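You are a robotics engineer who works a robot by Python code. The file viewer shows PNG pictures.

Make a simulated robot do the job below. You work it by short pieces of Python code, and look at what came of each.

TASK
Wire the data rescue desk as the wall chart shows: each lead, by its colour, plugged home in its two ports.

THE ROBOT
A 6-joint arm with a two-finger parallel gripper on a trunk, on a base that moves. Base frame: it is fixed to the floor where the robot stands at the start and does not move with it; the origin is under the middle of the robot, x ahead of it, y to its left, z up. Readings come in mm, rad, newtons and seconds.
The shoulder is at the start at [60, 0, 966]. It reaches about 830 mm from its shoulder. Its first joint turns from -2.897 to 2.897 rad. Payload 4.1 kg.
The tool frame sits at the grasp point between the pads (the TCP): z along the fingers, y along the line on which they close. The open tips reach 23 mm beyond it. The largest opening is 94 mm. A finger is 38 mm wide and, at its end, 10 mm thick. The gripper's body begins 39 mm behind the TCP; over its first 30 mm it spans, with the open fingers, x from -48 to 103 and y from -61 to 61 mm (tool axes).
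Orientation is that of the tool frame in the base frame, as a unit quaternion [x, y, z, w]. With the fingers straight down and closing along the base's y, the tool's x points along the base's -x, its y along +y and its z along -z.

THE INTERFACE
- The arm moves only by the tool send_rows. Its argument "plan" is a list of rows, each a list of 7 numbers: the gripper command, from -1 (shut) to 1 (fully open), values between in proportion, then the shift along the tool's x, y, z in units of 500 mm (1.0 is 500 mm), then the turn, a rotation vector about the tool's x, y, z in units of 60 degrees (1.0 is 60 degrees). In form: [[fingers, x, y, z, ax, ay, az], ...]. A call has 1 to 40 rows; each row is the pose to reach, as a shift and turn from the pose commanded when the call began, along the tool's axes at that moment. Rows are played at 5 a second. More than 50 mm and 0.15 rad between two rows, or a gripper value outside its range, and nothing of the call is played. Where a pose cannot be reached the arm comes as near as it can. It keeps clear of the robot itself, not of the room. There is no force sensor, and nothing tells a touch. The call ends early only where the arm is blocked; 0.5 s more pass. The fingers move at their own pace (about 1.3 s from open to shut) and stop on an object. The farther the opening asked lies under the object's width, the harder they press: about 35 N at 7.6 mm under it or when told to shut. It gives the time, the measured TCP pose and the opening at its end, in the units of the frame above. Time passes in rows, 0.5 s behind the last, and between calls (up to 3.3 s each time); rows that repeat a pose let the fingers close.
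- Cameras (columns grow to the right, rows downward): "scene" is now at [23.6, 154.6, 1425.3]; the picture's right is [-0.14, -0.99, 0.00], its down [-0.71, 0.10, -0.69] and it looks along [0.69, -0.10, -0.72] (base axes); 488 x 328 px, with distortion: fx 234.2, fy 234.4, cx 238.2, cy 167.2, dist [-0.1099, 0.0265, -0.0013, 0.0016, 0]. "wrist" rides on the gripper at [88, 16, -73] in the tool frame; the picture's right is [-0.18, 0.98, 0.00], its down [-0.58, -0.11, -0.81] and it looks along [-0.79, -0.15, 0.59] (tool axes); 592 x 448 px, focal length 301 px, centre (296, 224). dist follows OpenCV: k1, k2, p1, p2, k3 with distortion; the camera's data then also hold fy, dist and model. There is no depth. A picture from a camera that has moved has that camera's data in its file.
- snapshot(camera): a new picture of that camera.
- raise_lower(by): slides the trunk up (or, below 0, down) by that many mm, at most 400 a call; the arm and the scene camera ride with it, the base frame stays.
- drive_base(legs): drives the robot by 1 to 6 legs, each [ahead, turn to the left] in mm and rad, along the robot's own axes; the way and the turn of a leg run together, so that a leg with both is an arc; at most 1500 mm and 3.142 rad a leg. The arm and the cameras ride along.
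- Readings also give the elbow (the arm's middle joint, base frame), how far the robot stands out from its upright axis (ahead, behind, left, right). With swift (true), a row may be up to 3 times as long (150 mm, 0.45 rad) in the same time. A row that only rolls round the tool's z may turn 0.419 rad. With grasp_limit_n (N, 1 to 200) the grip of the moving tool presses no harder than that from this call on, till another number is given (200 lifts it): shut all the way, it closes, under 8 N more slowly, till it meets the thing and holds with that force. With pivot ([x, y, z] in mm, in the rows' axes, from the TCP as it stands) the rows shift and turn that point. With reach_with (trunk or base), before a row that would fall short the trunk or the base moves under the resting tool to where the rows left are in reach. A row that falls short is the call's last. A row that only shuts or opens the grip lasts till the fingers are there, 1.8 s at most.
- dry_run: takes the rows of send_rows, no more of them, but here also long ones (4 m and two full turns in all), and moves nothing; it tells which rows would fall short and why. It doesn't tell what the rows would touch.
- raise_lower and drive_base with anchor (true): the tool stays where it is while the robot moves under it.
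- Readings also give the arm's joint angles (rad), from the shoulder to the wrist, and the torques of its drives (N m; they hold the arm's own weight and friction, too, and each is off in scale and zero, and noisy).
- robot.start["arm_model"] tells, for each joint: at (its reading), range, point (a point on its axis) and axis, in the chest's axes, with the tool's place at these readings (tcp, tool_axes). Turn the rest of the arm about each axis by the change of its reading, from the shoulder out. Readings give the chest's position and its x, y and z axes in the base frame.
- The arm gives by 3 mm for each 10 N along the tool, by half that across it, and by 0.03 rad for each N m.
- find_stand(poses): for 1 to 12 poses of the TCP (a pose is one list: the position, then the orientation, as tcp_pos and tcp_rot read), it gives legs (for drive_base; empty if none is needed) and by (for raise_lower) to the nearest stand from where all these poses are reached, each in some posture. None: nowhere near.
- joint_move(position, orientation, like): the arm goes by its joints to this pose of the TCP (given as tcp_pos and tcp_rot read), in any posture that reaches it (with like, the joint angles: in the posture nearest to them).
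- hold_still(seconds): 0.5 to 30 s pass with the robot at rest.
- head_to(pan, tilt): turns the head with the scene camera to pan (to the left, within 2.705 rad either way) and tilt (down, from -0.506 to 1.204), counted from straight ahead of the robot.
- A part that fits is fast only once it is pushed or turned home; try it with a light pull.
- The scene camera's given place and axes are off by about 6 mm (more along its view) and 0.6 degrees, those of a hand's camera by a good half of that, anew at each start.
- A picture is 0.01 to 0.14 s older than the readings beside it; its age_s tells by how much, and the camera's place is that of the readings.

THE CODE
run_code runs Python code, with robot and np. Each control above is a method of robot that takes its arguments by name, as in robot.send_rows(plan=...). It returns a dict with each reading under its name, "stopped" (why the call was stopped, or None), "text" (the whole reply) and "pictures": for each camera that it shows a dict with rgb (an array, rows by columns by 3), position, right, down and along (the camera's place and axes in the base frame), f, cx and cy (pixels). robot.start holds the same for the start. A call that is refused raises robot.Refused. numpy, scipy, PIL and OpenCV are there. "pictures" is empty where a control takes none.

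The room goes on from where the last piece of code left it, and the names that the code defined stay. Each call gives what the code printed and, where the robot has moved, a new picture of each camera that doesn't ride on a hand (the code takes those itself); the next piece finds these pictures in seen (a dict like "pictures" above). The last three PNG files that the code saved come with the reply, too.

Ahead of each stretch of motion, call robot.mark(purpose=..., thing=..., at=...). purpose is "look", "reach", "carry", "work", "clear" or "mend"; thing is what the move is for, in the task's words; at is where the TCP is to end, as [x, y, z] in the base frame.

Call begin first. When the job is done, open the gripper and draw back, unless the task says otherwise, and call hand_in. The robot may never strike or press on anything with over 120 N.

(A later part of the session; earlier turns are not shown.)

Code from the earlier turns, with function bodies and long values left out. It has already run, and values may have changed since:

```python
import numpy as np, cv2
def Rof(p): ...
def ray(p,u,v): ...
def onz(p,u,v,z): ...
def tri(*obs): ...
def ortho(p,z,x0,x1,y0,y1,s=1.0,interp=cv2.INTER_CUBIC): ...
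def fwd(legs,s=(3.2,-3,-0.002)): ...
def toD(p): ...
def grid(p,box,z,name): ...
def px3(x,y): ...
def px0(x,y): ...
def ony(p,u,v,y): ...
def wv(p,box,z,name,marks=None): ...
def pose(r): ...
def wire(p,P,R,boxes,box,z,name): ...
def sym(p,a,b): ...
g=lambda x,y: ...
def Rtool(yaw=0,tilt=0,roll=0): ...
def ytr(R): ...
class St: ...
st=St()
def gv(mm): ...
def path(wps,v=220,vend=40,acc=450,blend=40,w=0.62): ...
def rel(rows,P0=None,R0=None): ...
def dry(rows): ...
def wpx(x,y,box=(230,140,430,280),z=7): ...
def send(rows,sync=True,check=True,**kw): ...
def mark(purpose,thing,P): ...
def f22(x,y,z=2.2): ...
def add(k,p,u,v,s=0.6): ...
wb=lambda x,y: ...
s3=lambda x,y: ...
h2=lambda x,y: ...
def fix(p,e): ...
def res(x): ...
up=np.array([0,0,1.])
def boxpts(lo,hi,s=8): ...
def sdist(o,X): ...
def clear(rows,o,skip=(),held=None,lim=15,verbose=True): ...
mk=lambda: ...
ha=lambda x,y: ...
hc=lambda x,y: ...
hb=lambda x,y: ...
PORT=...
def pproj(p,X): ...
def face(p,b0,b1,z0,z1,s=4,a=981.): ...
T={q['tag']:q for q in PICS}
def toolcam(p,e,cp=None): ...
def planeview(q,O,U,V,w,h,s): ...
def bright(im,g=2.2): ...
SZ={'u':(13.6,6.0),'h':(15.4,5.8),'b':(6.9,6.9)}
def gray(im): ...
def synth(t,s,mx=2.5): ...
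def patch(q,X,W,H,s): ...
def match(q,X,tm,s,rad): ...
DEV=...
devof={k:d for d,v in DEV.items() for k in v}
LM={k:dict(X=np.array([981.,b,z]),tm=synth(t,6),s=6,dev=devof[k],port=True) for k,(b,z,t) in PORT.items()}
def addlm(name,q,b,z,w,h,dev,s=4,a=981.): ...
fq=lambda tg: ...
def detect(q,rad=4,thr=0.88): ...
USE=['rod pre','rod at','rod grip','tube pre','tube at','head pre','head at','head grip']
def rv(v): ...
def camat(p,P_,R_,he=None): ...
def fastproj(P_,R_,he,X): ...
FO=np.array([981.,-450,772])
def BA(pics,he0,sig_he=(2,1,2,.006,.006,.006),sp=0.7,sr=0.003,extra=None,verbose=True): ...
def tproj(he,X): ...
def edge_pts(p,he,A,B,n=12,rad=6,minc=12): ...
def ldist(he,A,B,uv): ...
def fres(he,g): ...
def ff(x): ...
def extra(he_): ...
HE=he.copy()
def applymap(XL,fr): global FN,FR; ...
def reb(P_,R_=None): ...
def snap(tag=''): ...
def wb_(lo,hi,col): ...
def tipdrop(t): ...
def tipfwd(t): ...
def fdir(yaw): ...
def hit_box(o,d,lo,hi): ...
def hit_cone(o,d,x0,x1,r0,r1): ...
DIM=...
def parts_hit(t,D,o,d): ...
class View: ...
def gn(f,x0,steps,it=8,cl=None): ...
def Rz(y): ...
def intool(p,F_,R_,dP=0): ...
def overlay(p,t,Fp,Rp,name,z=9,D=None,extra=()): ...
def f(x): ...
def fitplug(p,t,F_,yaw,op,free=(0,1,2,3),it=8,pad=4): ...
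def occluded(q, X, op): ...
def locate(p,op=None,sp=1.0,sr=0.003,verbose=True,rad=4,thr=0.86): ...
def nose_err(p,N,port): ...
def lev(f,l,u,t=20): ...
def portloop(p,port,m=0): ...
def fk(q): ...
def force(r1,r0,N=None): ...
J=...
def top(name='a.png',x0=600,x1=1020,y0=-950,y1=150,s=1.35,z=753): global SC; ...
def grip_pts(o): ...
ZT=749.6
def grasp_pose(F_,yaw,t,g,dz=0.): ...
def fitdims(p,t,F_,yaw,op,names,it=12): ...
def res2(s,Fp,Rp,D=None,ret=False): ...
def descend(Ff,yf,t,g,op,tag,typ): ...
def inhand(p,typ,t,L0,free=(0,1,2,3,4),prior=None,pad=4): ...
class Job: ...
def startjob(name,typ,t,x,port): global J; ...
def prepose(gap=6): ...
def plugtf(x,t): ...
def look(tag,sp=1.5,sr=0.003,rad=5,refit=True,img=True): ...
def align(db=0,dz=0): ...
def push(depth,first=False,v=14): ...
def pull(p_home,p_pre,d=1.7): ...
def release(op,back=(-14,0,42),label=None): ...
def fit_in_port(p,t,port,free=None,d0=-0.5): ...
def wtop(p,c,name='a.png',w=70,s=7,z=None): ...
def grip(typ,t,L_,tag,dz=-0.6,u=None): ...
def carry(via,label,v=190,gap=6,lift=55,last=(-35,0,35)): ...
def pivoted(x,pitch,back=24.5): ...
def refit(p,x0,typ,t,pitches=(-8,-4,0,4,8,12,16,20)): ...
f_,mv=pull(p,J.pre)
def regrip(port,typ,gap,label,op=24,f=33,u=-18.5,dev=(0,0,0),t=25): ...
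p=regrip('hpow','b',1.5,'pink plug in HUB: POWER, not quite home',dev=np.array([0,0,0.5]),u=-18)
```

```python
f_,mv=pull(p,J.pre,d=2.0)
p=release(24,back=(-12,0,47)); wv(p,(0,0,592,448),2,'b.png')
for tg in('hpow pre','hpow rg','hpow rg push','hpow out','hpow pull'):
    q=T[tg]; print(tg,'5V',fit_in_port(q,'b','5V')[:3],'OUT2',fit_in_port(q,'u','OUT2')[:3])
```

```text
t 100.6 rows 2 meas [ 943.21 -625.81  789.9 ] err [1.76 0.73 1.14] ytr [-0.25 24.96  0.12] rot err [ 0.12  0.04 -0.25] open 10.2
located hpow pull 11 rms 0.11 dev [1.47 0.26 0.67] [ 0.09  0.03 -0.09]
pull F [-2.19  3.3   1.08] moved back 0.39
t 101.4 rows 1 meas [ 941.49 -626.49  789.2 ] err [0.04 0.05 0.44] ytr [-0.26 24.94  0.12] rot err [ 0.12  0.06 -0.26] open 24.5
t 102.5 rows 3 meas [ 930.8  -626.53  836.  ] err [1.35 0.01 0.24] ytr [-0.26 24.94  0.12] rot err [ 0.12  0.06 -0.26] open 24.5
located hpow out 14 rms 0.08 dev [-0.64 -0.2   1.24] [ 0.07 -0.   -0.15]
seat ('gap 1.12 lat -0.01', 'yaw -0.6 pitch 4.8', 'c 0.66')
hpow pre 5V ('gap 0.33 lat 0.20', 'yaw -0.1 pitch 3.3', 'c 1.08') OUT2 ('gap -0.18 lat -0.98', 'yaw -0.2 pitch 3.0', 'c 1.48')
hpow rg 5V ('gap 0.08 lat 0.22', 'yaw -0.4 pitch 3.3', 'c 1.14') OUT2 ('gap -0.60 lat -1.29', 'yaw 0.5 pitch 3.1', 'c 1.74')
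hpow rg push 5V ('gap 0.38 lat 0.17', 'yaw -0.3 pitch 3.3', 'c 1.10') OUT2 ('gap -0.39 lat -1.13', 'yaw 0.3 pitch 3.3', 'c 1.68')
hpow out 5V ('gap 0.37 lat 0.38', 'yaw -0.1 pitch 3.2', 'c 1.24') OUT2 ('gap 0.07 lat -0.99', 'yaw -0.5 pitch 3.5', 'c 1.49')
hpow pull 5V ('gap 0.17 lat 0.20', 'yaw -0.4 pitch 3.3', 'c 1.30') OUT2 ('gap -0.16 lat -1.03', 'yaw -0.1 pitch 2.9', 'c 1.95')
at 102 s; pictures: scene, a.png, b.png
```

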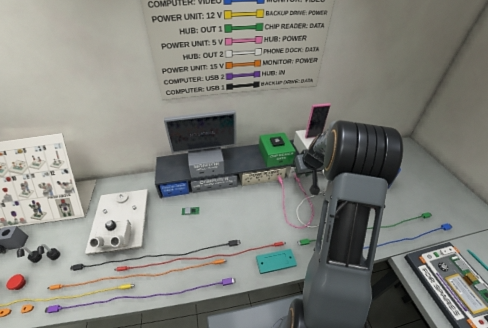

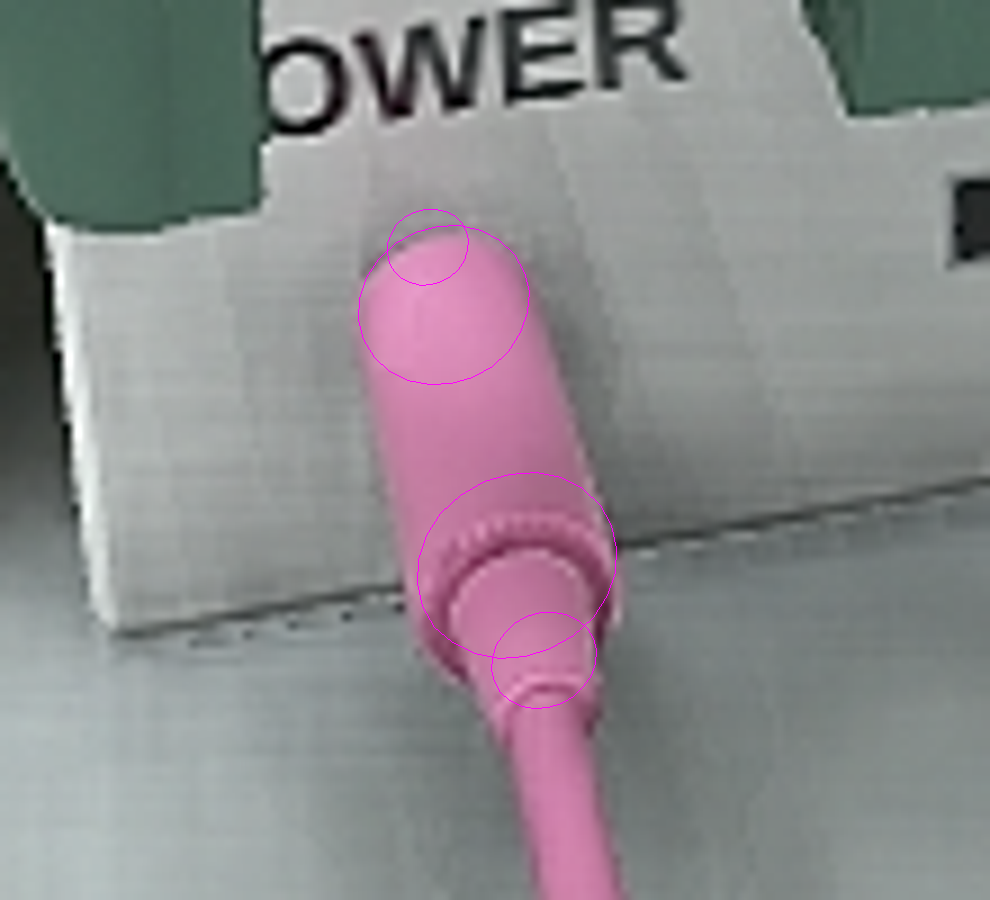

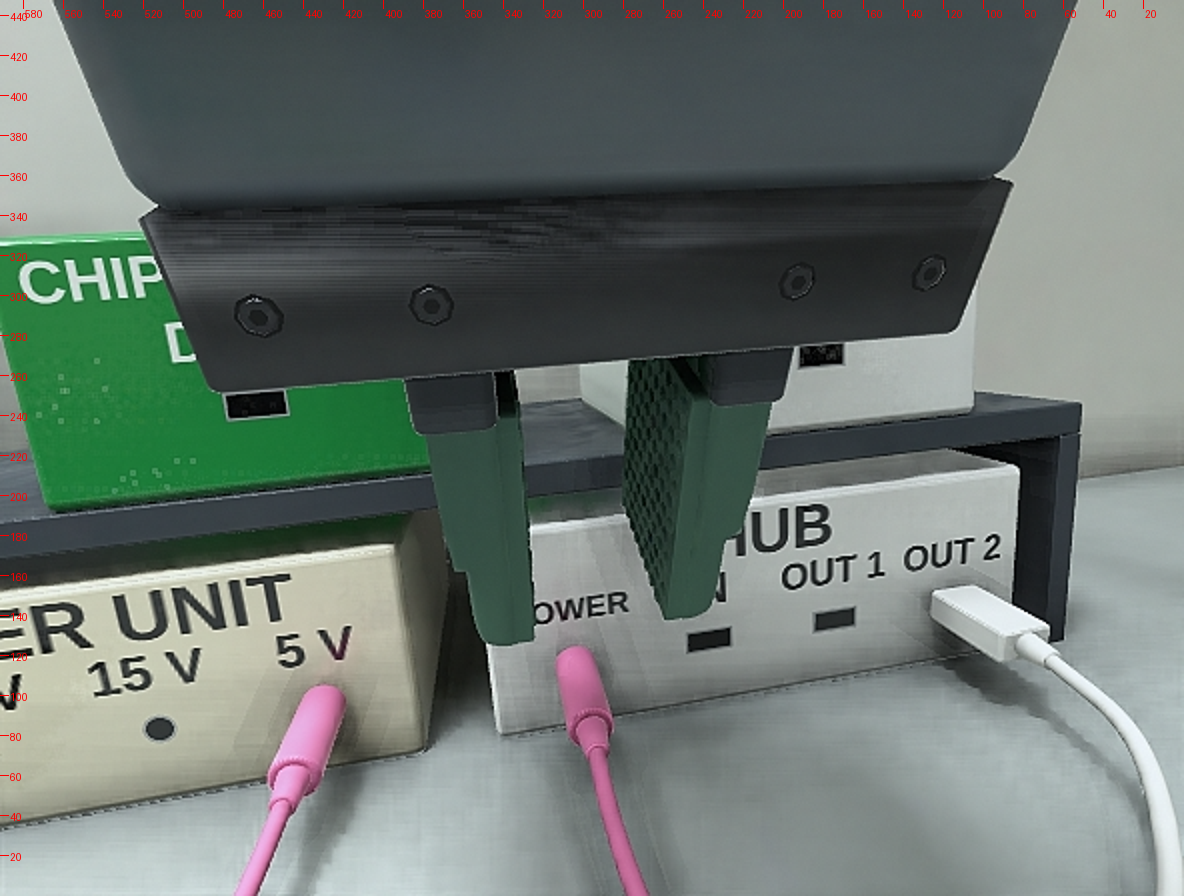

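```python
def approach(F_,yaw,via,label,typ,t=25,op=27,h=38,tag='pre',free=(0,1,3),v=230):
    Pg,Rg=grasp_pose(F_,yaw,t,2,h)
    rows=path([(np.array(a,float),Rtool(b,t),gv(op)) for a,b in via]+[(Pg,Rg,gv(op))],blend=60,v=v)
    c=clear(rows,op,lim=15); bad={k:v for k,v in c.items() if v[0]<4}
    if bad: raise RuntimeError(bad)
    mark('reach',label,Pg-up*h); r=send(rows)
    p=snap(tag); wv(p,(0,0,592,448),2,'c.png'); wtop(p,np.array(F_[:2])-fdir(yaw)[:2]*10,'a.png',w=55,s=8)
    return p
def findplug(p,typ,F_,yaw,rng=6):
    op=p['r']['opening']; F_=np.r_[F_[:2],ZT+DIM[typ]['H']/2]; best=None
    V=View(p,typ,*intool(p,F_,Rz(yaw)),op,pad=14,ss=1)
    for df in(-rng,-rng/2,0,rng/2,rng):
        for dl in(-rng,-rng/2,0,rng/2,rng):
            for dy in(-6,0,6):
                G=F_+Rz(yaw)@[df,dl,0]; c=np.sum(np.sqrt(1+(V.res(*intool(p,G,Rz(yaw+dy)))/16)**2))
                if best is None or c<best[0]: best=(c,G,yaw+dy)
    Ff,yf,c=fitplug(p,typ,best[1],best[2],op,free=(0,1,3)); print('plug',Ff,'yaw %.1f cost %.2f'%(yf,c))
    overlay(p,typ,*intool(p,Ff,Rz(yf)),'b.png'); return Ff,yf,c
p=approach((742,-343),-90,[((880,-590,875),-15),((765,-370,860),-80)],'black lead, first plug','u',tag='blackR pre')
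Ff,yf,c=findplug(p,'u',(742,-343),-90)
```

```text
near: {}
t 106.1 rows 16 meas [ 743.33 -313.17  817.2 ] err [1.33 1.44 0.98] ytr [-90.    25.08  -0.12] rot err [-0.08  0.12  0.  ] open 27.3
plug [ 741.46 -345.91  754.4 ] yaw -90.7 cost 0.57
at 106 s; pictures: scene, c.png, a.png, b.png
```

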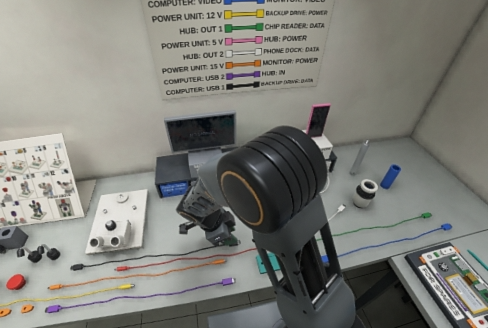

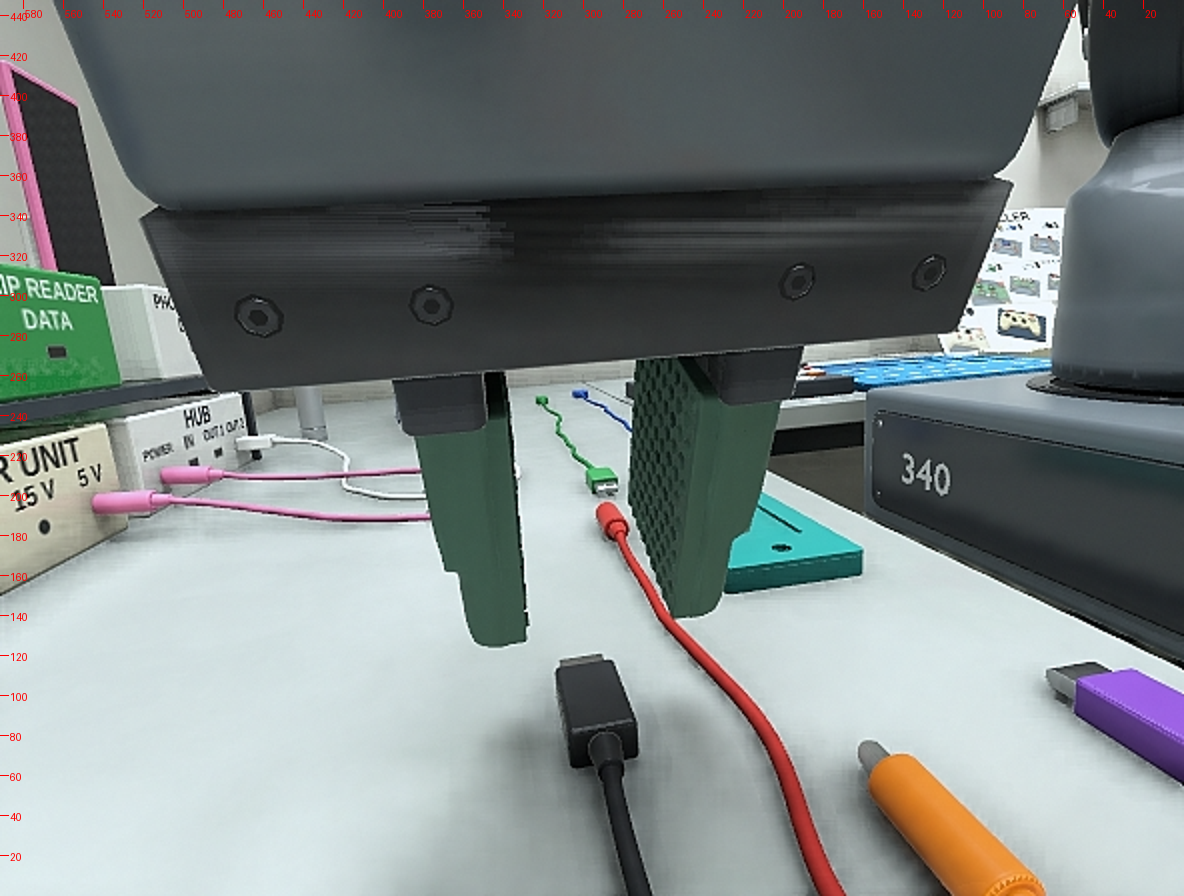

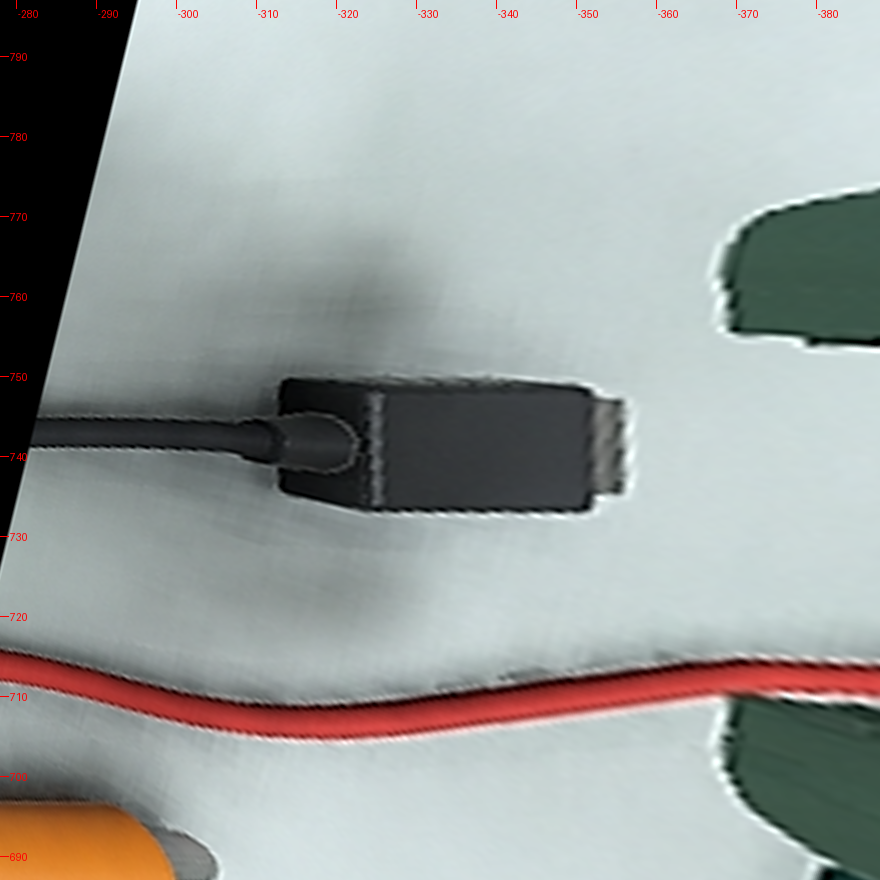

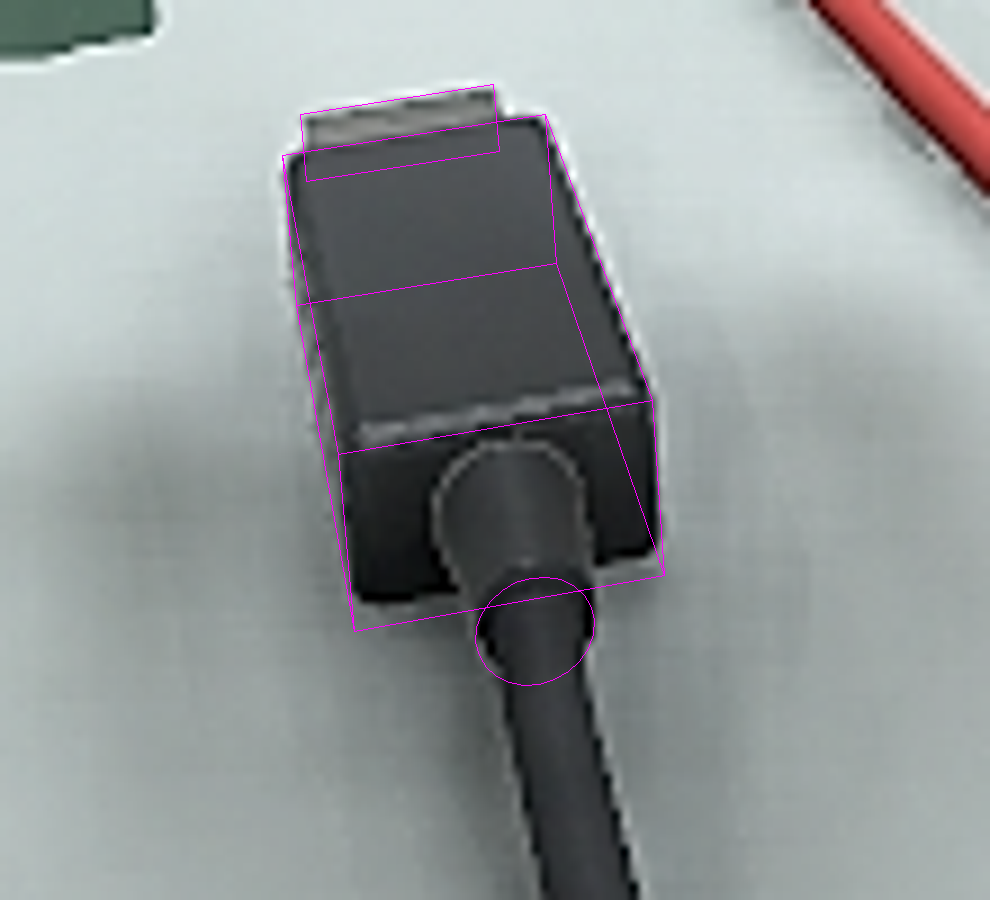

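```python
Ff,yf,D,c=fitdims(p,'u',Ff,yf,27.3,['L','W','H','nl','nw']); print(Ff,yf,{k:round(float(v),2) for k,v in D.items()},c)
overlay(p,'u',*intool(p,Ff,Rz(yf)),'b.png',D=D)
q=p['c']
for uv in[(866,517),(866,395),(1184,668)]:
    o,d=ray(q,*f22(*uv,z=2)); print([ (o+d*(a-o[0])/d[0]).round(0) for a in(560,580,600)])
```

```text
[ 741.21 -347.96  753.83] -90.74745995491764 {'L': 27.7, 'W': 15.39, 'H': 8.46, 'nl': 7.09, 'nw': 11.75, 'nh': 4.5, 'rl': 8.0, 'r0': 3.75, 'r1': 2.75} 0.4685629348622329
[array([ 560., -496.,  732.]), array([ 580., -467.,  743.]), array([ 600., -437.,  754.])]
[array([ 560., -498.,  800.]), array([ 580., -468.,  804.]), array([ 600., -438.,  809.])]
[array([ 560., -339.,  731.]), array([ 580., -325.,  742.]), array([ 600., -311.,  753.])]
at 106 s; pictures: b.png
```

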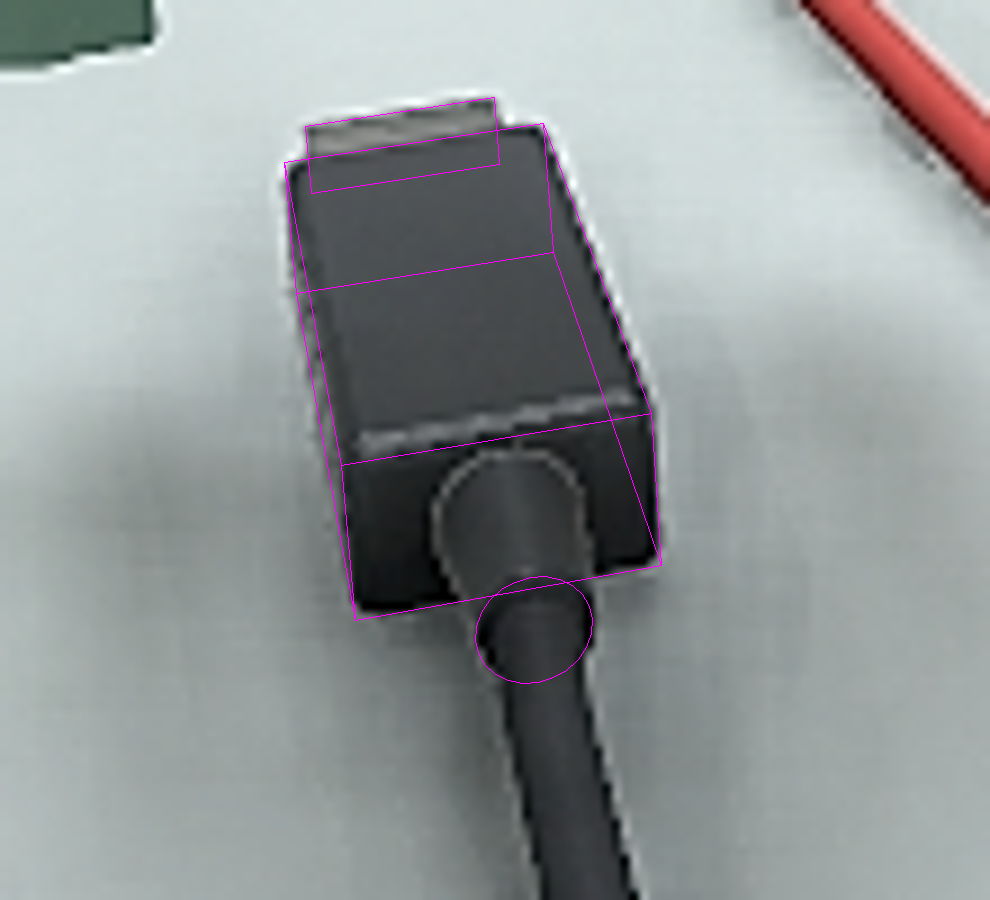

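```python
DIM['u'].update(L=27.7,W=15.4,H=8.6,nl=7.1,nw=11.8); DIM['b']['nl']=7.1; DIM['h'].update(L=27.7,H=8.6,nl=7.1)
def descend(Ff,yf,t,g,op,tag,typ,dz=-1.3):
    Pg,Rg=grasp_pose(Ff,yf,t,g,dz); r0=st.r
    r=send(path([(Pg+up*14,Rg,gv(op)),(Pg,Rg,gv(op))],v=90,vend=12,blend=10)); print('F',force(r,r0))
    p=snap(tag); F2,y2,c=fitplug(p,typ,np.r_[Ff[:2],ZT+DIM[typ]['H']/2-1],yf,r['opening'])
    Ft,Rt_=intool(p,F2,Rz(y2)); L_=Rtool(0,t)@Ft; cam=Rtool(0,t)@HE[:3]
    u0=DIM[typ]['H']/2-tipdrop(t)-0.45; Lt=cam+(L_-cam)*(u0-cam[2])/(L_[2]-cam[2])
    print('in hand by size',L_,'by touch',Lt,'g %.2f'%(Lt[0]-tipfwd(t)),'dyaw %.2f'%(y2-yf),'cost %.2f'%c)
    overlay(p,typ,Ft,Rt_,'a.png'); return Lt,y2-yf
L_,dy=descend(Ff,yf,25,3.0,27,'blackR at','u')
```

```text
t 107.0 rows 3 meas [ 741.77 -318.66  778.4 ] err [ 0.17 -0.1   1.48] ytr [-90.82  24.99  -0.01] rot err [ 0.01  0.01 -0.07] open 27.1
F [ 0.47 -0.34 -3.69]
in hand by size [ 27.17  -0.36 -24.43] by touch [ 28.08  -0.47 -24.77] g 1.68 dyaw 0.16 cost 0.66
at 107 s; pictures: scene, a.png
```

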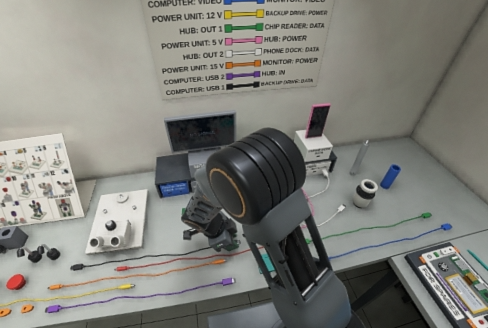

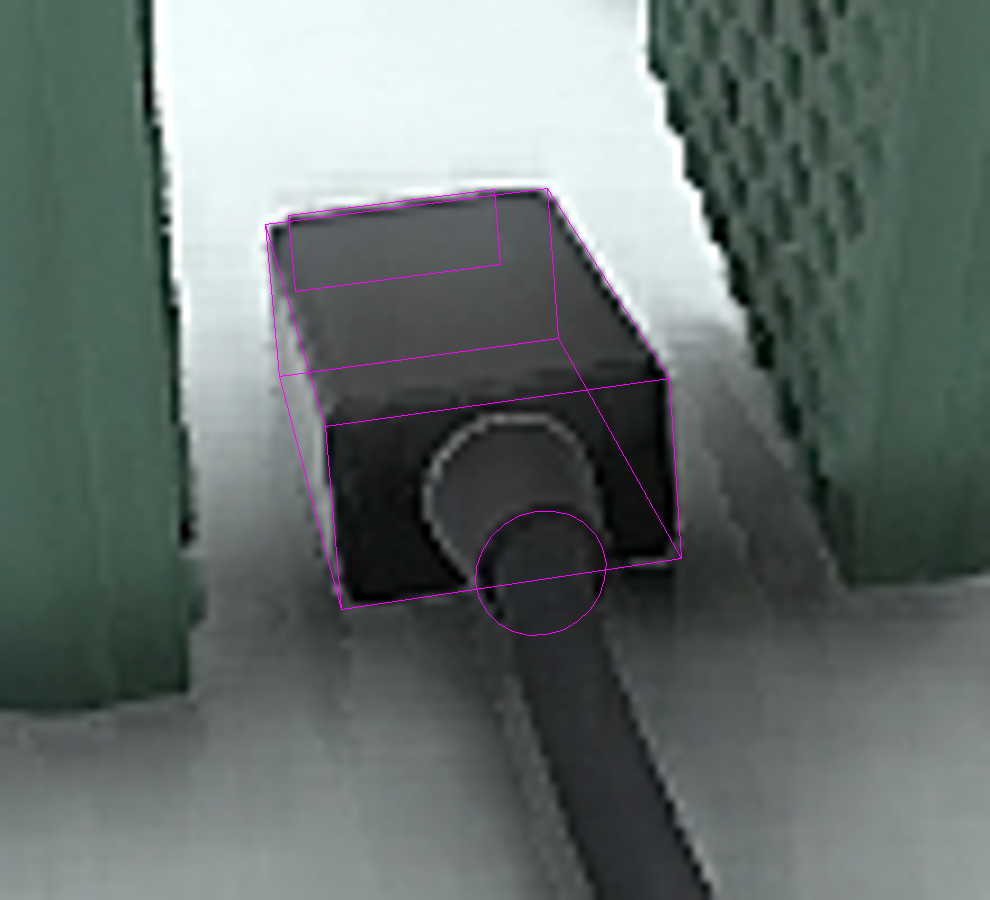

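```python
def grip(typ,t,L_,tag,dz=0.,df=0.):
    r0=st.r; Pn=st.P+Rz(ytr(st.R)[0])@np.array([df,np.clip(L_[1],-2,2),dz])
    r=send([(Pn,st.R,-1.0)]); print('F',force(r,r0))
    p=snap(tag); u0=DIM[typ]['H']/2-tipdrop(t)-0.45
    x,c,tf=inhand(p,typ,t,[L_[0]-df,-0.1,u0],free=(0,1,3)); print('fit',x,'c %.2f'%c); overlay(p,typ,*tf,'a.png'); return x
x=grip('u',25,L_,'blackR grip',dz=0.3,df=-1.5)
```

```text
t 107.8 rows 1 meas [ 740.39 -316.5   778.2 ] err [-0.76  0.56  0.98] ytr [-90.82  24.99  -0.01] rot err [ 0.01  0.01 -0.07] open 15.0
F [-0.19  1.46  0.06]
fit [ 30.46  -0.13 -24.77  -0.27   0.  ] c 0.59
at 108 s; pictures: scene, a.png
```

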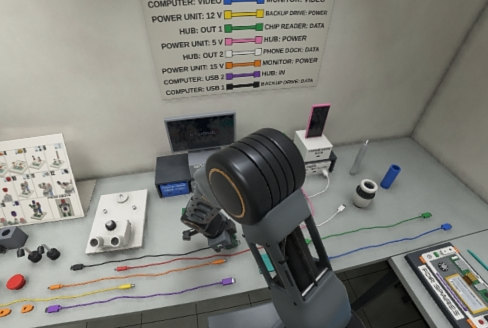

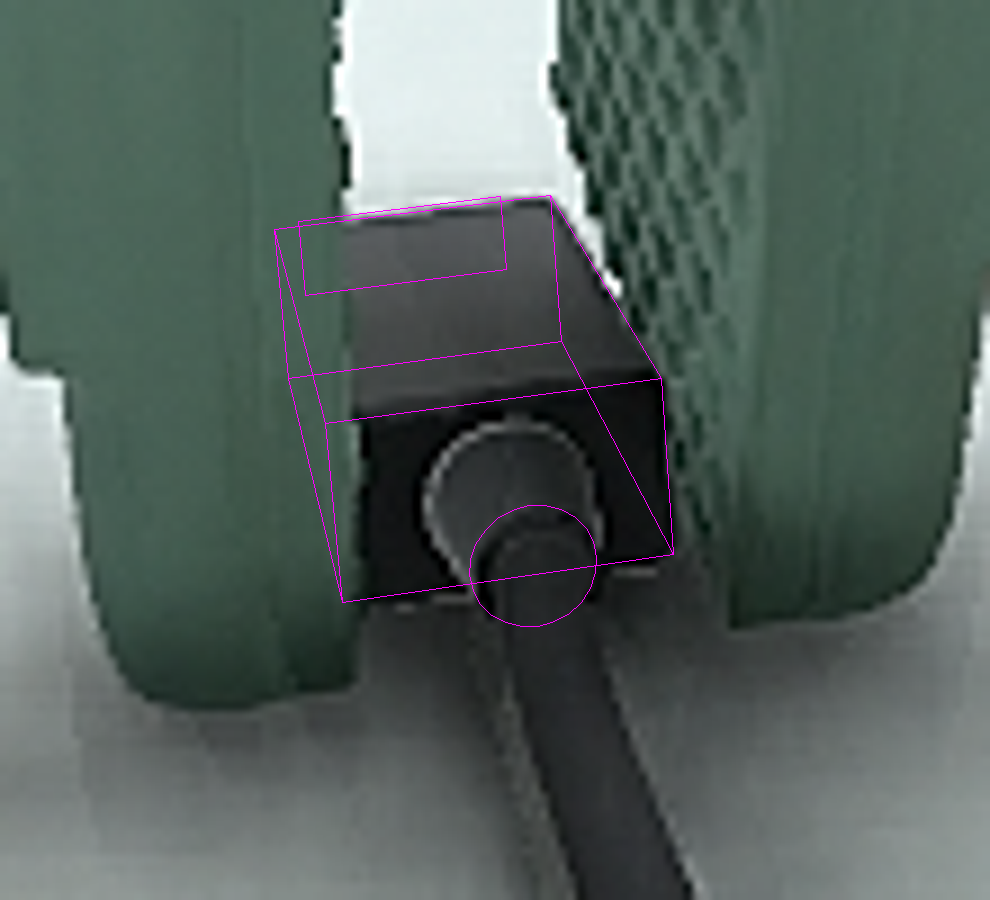

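```python
startjob('black','u',25,[29.7,-0.1,-24.8,0,0],'USB1')
OFF=np.array([0.2,0.2,0.6])
p=carry([((745,-420,950),-88),((790,-500,1000),-55),((880,-330,920),-8)],'black lead to COMPUTER: USB 1',lift=70,last=(-35,-8,40))
top('c.png')
```

```text
near: {('fing', 'chip'): (9.8, 24), ('fing', 'table'): (4.0, 1)}
t 113.1 rows 24 meas [ 934.89 -242.74  796.5 ] err [1.13 0.56 1.04] ytr [-0.2  24.68 -0.09] rot err [-0.09  0.32 -0.2 ] open 15.0
located USB1 pre 4 rms 0.15 dev [-0.54 -0.29  1.29] [-0.05 -0.05  0.05]
in hand [ 29.7    0.06 -23.98   0.12   2.76] c 0.29
nose-port [-6.72 -0.48  0.72] +- [0.76 0.38 0.2 ] body gap 13.82 ytr [ 0.05 25.05 -0.05]
at 113 s; pictures: scene, a.png, b.png, c.png
```

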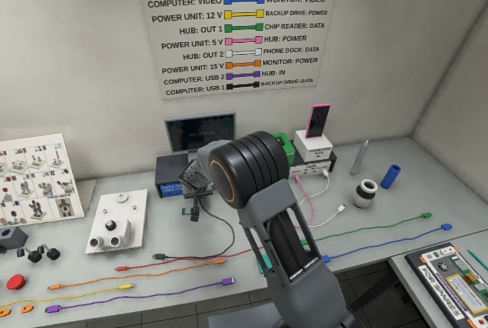

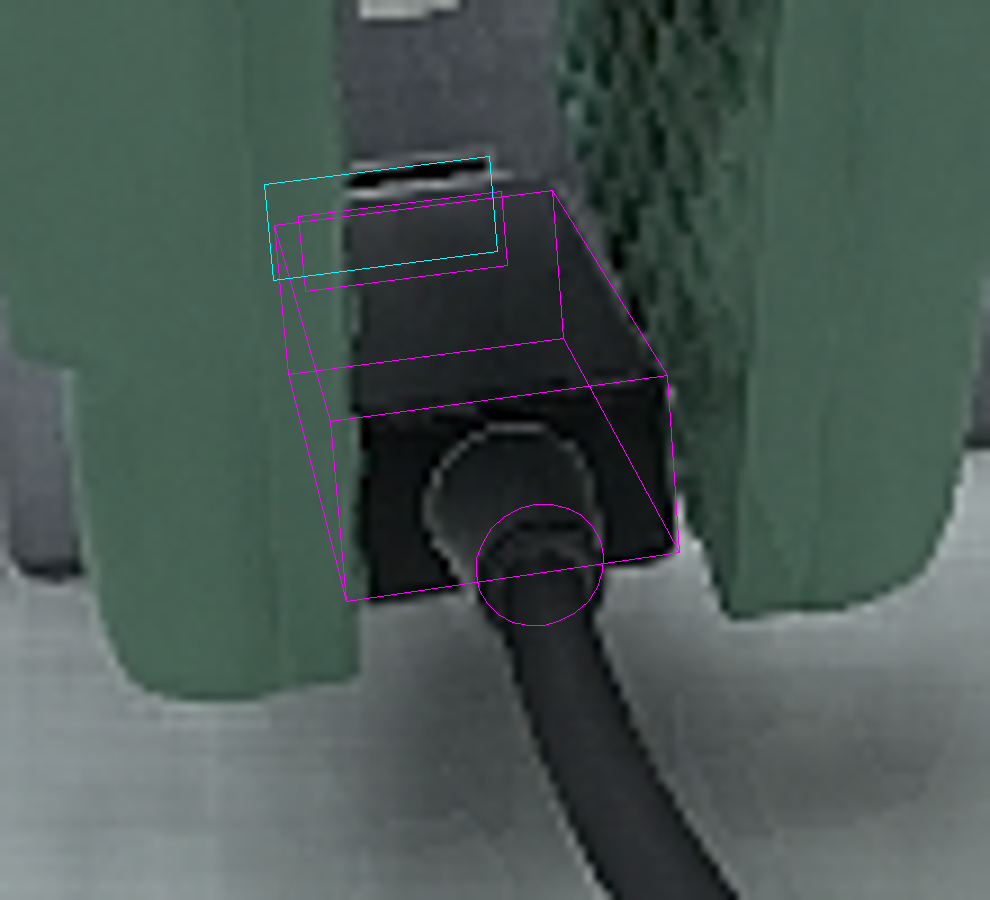

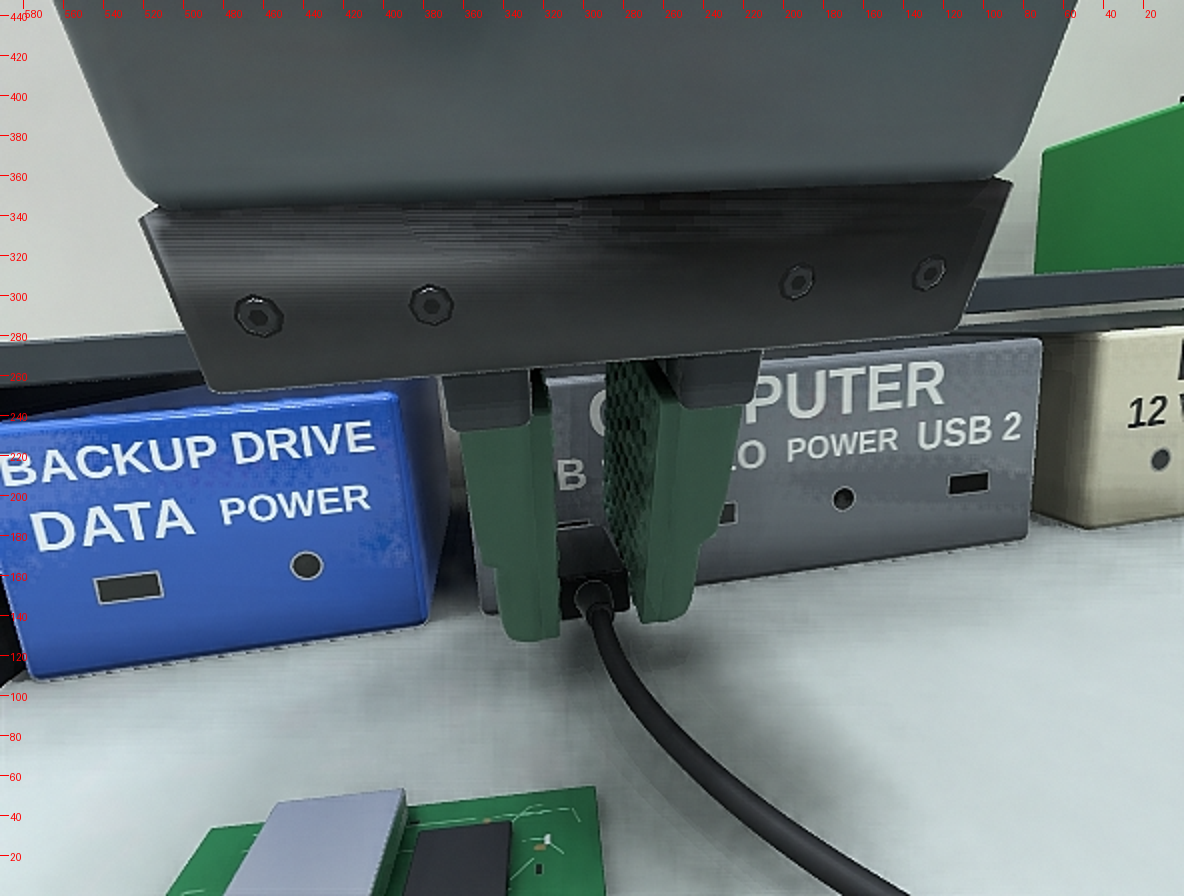

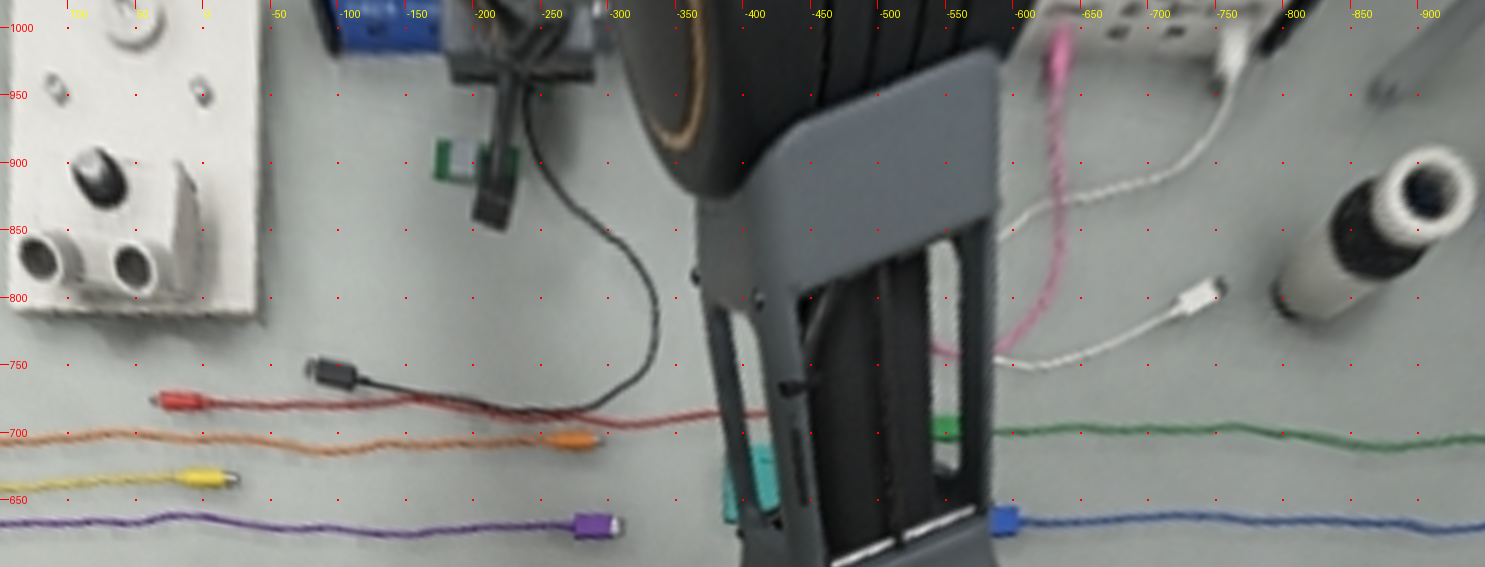

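```python
def addlm2(name,p,b,z,w,h,dev,s=4):
    a=np.mean([LM[k]['X'][0] for k in DEV[dev]]); addlm(name,p['c'],b,z,w,h,dev,s,a)
p=J.pre
LM['bk data']['X']=np.array([976.7,-136.8,771.26]); LM['bk pow']['X']=np.array([976.7,-177.8,771.26]); LM['USB2']['X']=np.array([976.76,-366.1,771.26]); LM['cpow']['X']=np.array([976.76,-325.1,771.26])
for nm,b,z,w,h,dv in[('tbDA',-129,787,20,13,'bk'),('tbTA',-146,787,18,13,'bk'),('tbPO',-168,787,20,10,'bk'),('tbER',-186,787,18,10,'bk'),('tbBA',-135,801,24,11,'bk'),('tbUP',-158,801,22,11,'bk'),('tbDR',-182,801,26,11,'bk'),('tcPO',-316,787.5,20,10,'comp'),('tcER2',-334,787.5,18,10,'comp'),('tcTER',-338,803,28,17,'comp')]: addlm2(nm,p,b,z,w,h,dv)
q=T['5V out']
for nm,b,z,w,h,dv in[('tdDA',-694,869.5,20,13,'dockd'),('tdTA',-713,869.5,19,13,'dockd'),('tdDO',-720,884,22,13,'dockd'),('t19',-470,787.5,16,12,'pu'),('t19V',-484,787.5,12,12,'pu'),('tWE',-476,802.5,26,17,'pu')]: addlm2(nm,q,b,z,w,h,dv)
def detect_all(p,rad=3,thr=0.86,skip=()):
    if 'Pt' not in p: p['Pt'],p['Rt']=p['Pc'],p['Rc']
    q=camat(p,p['Pt'],p['Rt']); q['Pt'],q['Rt']=p['Pt'],p['Rt']; det={}
    for k,l in LM.items():
        H,W=np.array(l['tm'].shape)/l['s']/2; X=l['X']+np.array([[0,i*W,j*H] for i in np.linspace(-1,1,7) for j in(-1,0,1)])*0.9
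        if k in skip or occluded(q,X,p['r'].get('opening',15)): continue
        m=match(q,l['X'],l['tm'],l['s'],rad)
        if m and m[1]>thr: det[k]=m
    return det
MAPP=[T[k] for k in USE+['OUT2 pre','OUT2 out','OUT2 out2','5V pre','5V out','hpow pre','hpow pre2','hpow out','USB1 pre']]
def remap(pics):
    global FO
    for q in pics: q['det']=detect_all(q,4,skip=FILLED if q['tag'] not in USE else ())
    FO=np.array([976.7,-450,771.26])
    he,fr,dd,XL,ec=BA(pics,HE,sig_he=(.05,.05,.05,1e-4,1e-4,1e-4),sp=0.7,sr=0.0025)
    for k in XL: LM[k]['X']=XL[k].copy(); LM[k]['seen']=True
    print({k:LM[k]['X'] for k in PORT})
FILLED=['OUT2','5V','hpow']
remap(MAPP)
```

```text
cost 44.614668888440704 646 he [ 89.68  15.88 -71.84] [-0.9  -0.14 -0.16] face 0.07986315126172246 [0.   0.19 0.05] dev [ 0.    0.3   0.22  0.22 -0.16 -0.47 -0.17]
rod pre 11 rms 0.04 [-0.5  -0.01 -0.31] [-0.09  0.06  0.05]
rod at 18 rms 0.06 [ 0.56  0.53 -1.46] [-0.1  -0.02 -0.01]
rod grip 17 rms 0.06 [ 0.43 -0.7  -1.16] [-0.02 -0.05  0.  ]
tube pre 20 rms 0.04 [-0.15  0.22 -0.91] [-0.18  0.15  0.08]
tube at 9 rms 0.04 [-0.08 -0.68 -1.42] [-0.08  0.09 -0.01]
head pre 30 rms 0.07 [-0.62  0.72  0.18] [-0.2   0.08  0.23]
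head at 15 rms 0.08 [ 0.65 -0.02  0.8 ] [-0.03 -0.09 -0.  ]
head grip 15 rms 0.08 [0.51 0.02 1.88] [-0.09 -0.12  0.01]
OUT2 pre 7 rms 0.08 [ 0.19 -0.32  0.15] [ 0.03 -0.02  0.01]
OUT2 out 7 rms 0.06 [ 0.04  0.2  -0.18] [-0.04 -0.01 -0.  ]
OUT2 out2 7 rms 0.06 [0.22 0.47 0.42] [ 0.02 -0.01 -0.02]
5V pre 23 rms 0.06 [ 0.54 -0.04  0.25] [ 0.23 -0.06  0.04]
5V out 25 rms 0.06 [-1.07  0.39  0.34] [ 0.12 -0.07 -0.08]
hpow pre 13 rms 0.05 [-0.04 -0.38 -0.53] [-0.02  0.05 -0.06]
hpow pre2 11 rms 0.05 [-0.16 -0.21  0.38] [-0.03 -0.02 -0.11]
hpow out 14 rms 0.03 [-0.49 -0.26  0.67] [ 0.07 -0.   -0.11]
USB1 pre 15 rms 0.05 [-0.16  0.06  0.57] [-0.06 -0.04 -0.01]
{'bk data': array([ 976.7 , -136.8 ,  771.26]), 'bk pow': array([ 976.7 , -177.8 ,  771.26]), 'USB1': array([ 976.91, -242.8 ,  770.63]), 'cvid': array([ 976.95, -283.72,  770.63]), 'cpow': array([ 976.76, -325.1 ,  771.26]), 'USB2': array([ 977.01, -365.83,  770.63]), '12V': array([ 976.99, -434.61,  770.63]), '19V': array([ 977.02, -475.59,  770.62]), '15V': array([ 977.06, -516.6 ,  770.62]), '5V': array([ 977.09, -557.61,  770.62]), 'hpow': array([ 977.14, -626.6 ,  770.61]), 'IN': array([ 977.17, -667.58,  770.61]), 'OUT1': array([ 977.2 , -708.67,  770.63]), 'OUT2': array([ 977.24, -749.58,  770.6 ]), 'mvid': array([ 976.74, -263.47,  852.61]), 'mpow': array([ 976.77, -304.56,  852.6 ]), 'chip': array([ 976.33, -554.06,  853.1 ]), 'dock': array([ 977.08, -704.46,  852.65])}
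at 113 s; pictures: none, as the robot has not moved
```

```python
def synth2(t,s,rim,mx=2.5):
    w,h=SZ[t]; W,H=int(round((w+2*mx)*s/2))*2,int(round((h+2*mx)*s/2))*2
    x=(np.arange(W*4)+.5)/(4*s)-W/(2*s); y=(np.arange(H*4)+.5)/(4*s)-H/(2*s); X,Y=np.meshgrid(x,y)
    ins=lambda e:(np.hypot(X,Y)<w/2+e) if t=='b' else ((abs(X)<w/2+e)&(abs(Y)<h/2+e))
    im=1-ins(0).astype(np.float32)+rim*(ins(.55)&~ins(0))
    return cv2.GaussianBlur(cv2.resize(im.astype(np.float32),(W,H),interpolation=cv2.INTER_AREA),(0,0),0.28*s)
RIM={'bk':2.2,'comp':1.3,'mon':1.0,'chipr':2.0,'pu':0,'hub':0,'dockd':0}
for k,(b,z,t) in PORT.items():
    if RIM[devof[k]]: LM[k]['tm']=synth2(t,6,RIM[devof[k]])
remap(MAPP)
print({k:round(v[1],2) for k,v in T['USB1 pre']['det'].items()})
```

```text
cost 47.21811663561696 676 he [ 89.68  15.88 -71.84] [-0.9  -0.14 -0.16] face 0.0821064274807982 [0.01 0.22 0.04] dev [ 0.08  0.3   0.23  0.24 -0.2  -0.58 -0.18]
rod pre 12 rms 0.05 [-0.53  0.02 -0.32] [-0.09  0.05  0.03]
rod at 19 rms 0.06 [ 0.57  0.55 -1.46] [-0.1  -0.02 -0.02]
rod grip 18 rms 0.05 [ 0.42 -0.7  -1.17] [-0.02 -0.06 -0.01]
tube pre 21 rms 0.05 [-0.11  0.23 -0.9 ] [-0.17  0.15  0.07]
tube at 9 rms 0.04 [-0.04 -0.69 -1.41] [-0.07  0.09 -0.02]
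head pre 32 rms 0.07 [-0.62  0.72  0.2 ] [-0.19  0.08  0.22]
head at 17 rms 0.07 [ 0.63 -0.02  0.8 ] [-0.03 -0.12 -0.01]
head grip 16 rms 0.07 [ 0.49 -0.01  1.88] [-0.08 -0.14  0.01]
OUT2 pre 7 rms 0.09 [ 0.19 -0.31  0.15] [ 0.04 -0.02  0.01]
OUT2 out 7 rms 0.06 [ 0.04  0.19 -0.17] [-0.03 -0.01 -0.01]
OUT2 out2 7 rms 0.06 [0.22 0.46 0.43] [ 0.03 -0.01 -0.02]
5V pre 23 rms 0.06 [ 0.57 -0.05  0.28] [ 0.24 -0.05  0.03]
5V out 25 rms 0.06 [-1.03  0.38  0.36] [ 0.13 -0.07 -0.09]
hpow pre 13 rms 0.05 [-0.03 -0.38 -0.51] [-0.01  0.05 -0.07]
hpow pre2 11 rms 0.05 [-0.15 -0.22  0.39] [-0.02 -0.02 -0.11]
hpow out 15 rms 0.03 [-0.46 -0.29  0.68] [ 0.08  0.01 -0.1 ]
USB1 pre 18 rms 0.06 [-0.31  0.09  0.46] [-0.13 -0.03  0.02]
{'bk data': array([ 976.65, -136.13,  770.71]), 'bk pow': array([ 976.68, -176.95,  770.71]), 'USB1': array([ 976.94, -242.78,  770.69]), 'cvid': array([ 976.97, -283.73,  770.69]), 'cpow': array([ 976.99, -324.83,  770.68]), 'USB2': array([ 977.02, -365.88,  770.68]), '12V': array([ 977.  , -434.65,  770.67]), '19V': array([ 977.03, -475.61,  770.66]), '15V': array([ 977.05, -516.62,  770.65]), '5V': array([ 977.08, -557.62,  770.65]), 'hpow': array([ 977.13, -626.61,  770.63]), 'IN': array([ 977.16, -667.58,  770.63]), 'OUT1': array([ 977.19, -708.66,  770.64]), 'OUT2': array([ 977.21, -749.56,  770.61]), 'mvid': array([ 976.77, -263.48,  852.64]), 'mpow': array([ 976.8 , -304.57,  852.63]), 'chip': array([ 976.59, -554.08,  852.62]), 'dock': array([ 977.08, -704.45,  852.65])}
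{'bk data': 0.91, 'bk pow': 0.86, 'cpow': 0.93, 'USB2': 0.94, '12V': 0.99, 't12': 0.95, 'tUT': 0.97, 'tSB2': 0.91, 'tbDA': 0.99, 'tbTA': 0.99, 'tbPO': 0.97, 'tbER': 0.98, 'tbBA': 1.0, 'tbUP': 0.99, 'tbDR': 0.99, 'tcPO': 0.98, 'tcER2': 0.98, 'tcTER': 0.99}
at 113 s; pictures: none, as the robot has not moved
```

```python
def update(p,x=None):
    if x is not None: J.x=np.array(x,float)
    Ft,Rt_=plugtf(J.x,J.t); J.N=Ft+Rt_[:,0]*DIM[J.typ]['nl']; J.err,sd=nose_err(p,J.N,J.port); print('nose-port',J.err,sd)
    overlay(p,J.typ,Ft,Rt_,'b.png',extra=[portloop(p,J.port)])
locate(p,thr=0.84); update(p,[29.7,-0.05,-24.0,0,2.7])
align()
mark('work','black plug into COMPUTER: USB 1',[J.at+7,J.Pal[1],J.Pal[2]])
r=push(7.5,True); p=look('USB1 in1',sp=5,sr=0.008,rad=7,refit=False)
```

```text
located USB1 pre 18 rms 0.05 dev [-0.31  0.1   0.47] [-0.13 -0.02  0.02]
nose-port [-6.69 -0.51  1.59] [0.06 0.05 0.03]
t 114.5 rows 6 meas [ 944.72 -242.73  795.2 ] err [-3.23  0.06  1.33] ytr [-0.14 24.49  0.17] rot err [ 0.17  0.51 -0.14] open 15.0
cmd depth 7.5 F [ 7.95 -0.35  1.18]
located USB1 in1 13 rms 0.04 dev [-4.86  0.01  0.57] [0.07 0.21 0.04]
nose-port [ 2.85  0.01 -0.05] +- [0.08 0.06 0.03] body gap 4.25 ytr [ 0.04 24.79  0.07]
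at 114 s; pictures: scene, b.png, a.png
```

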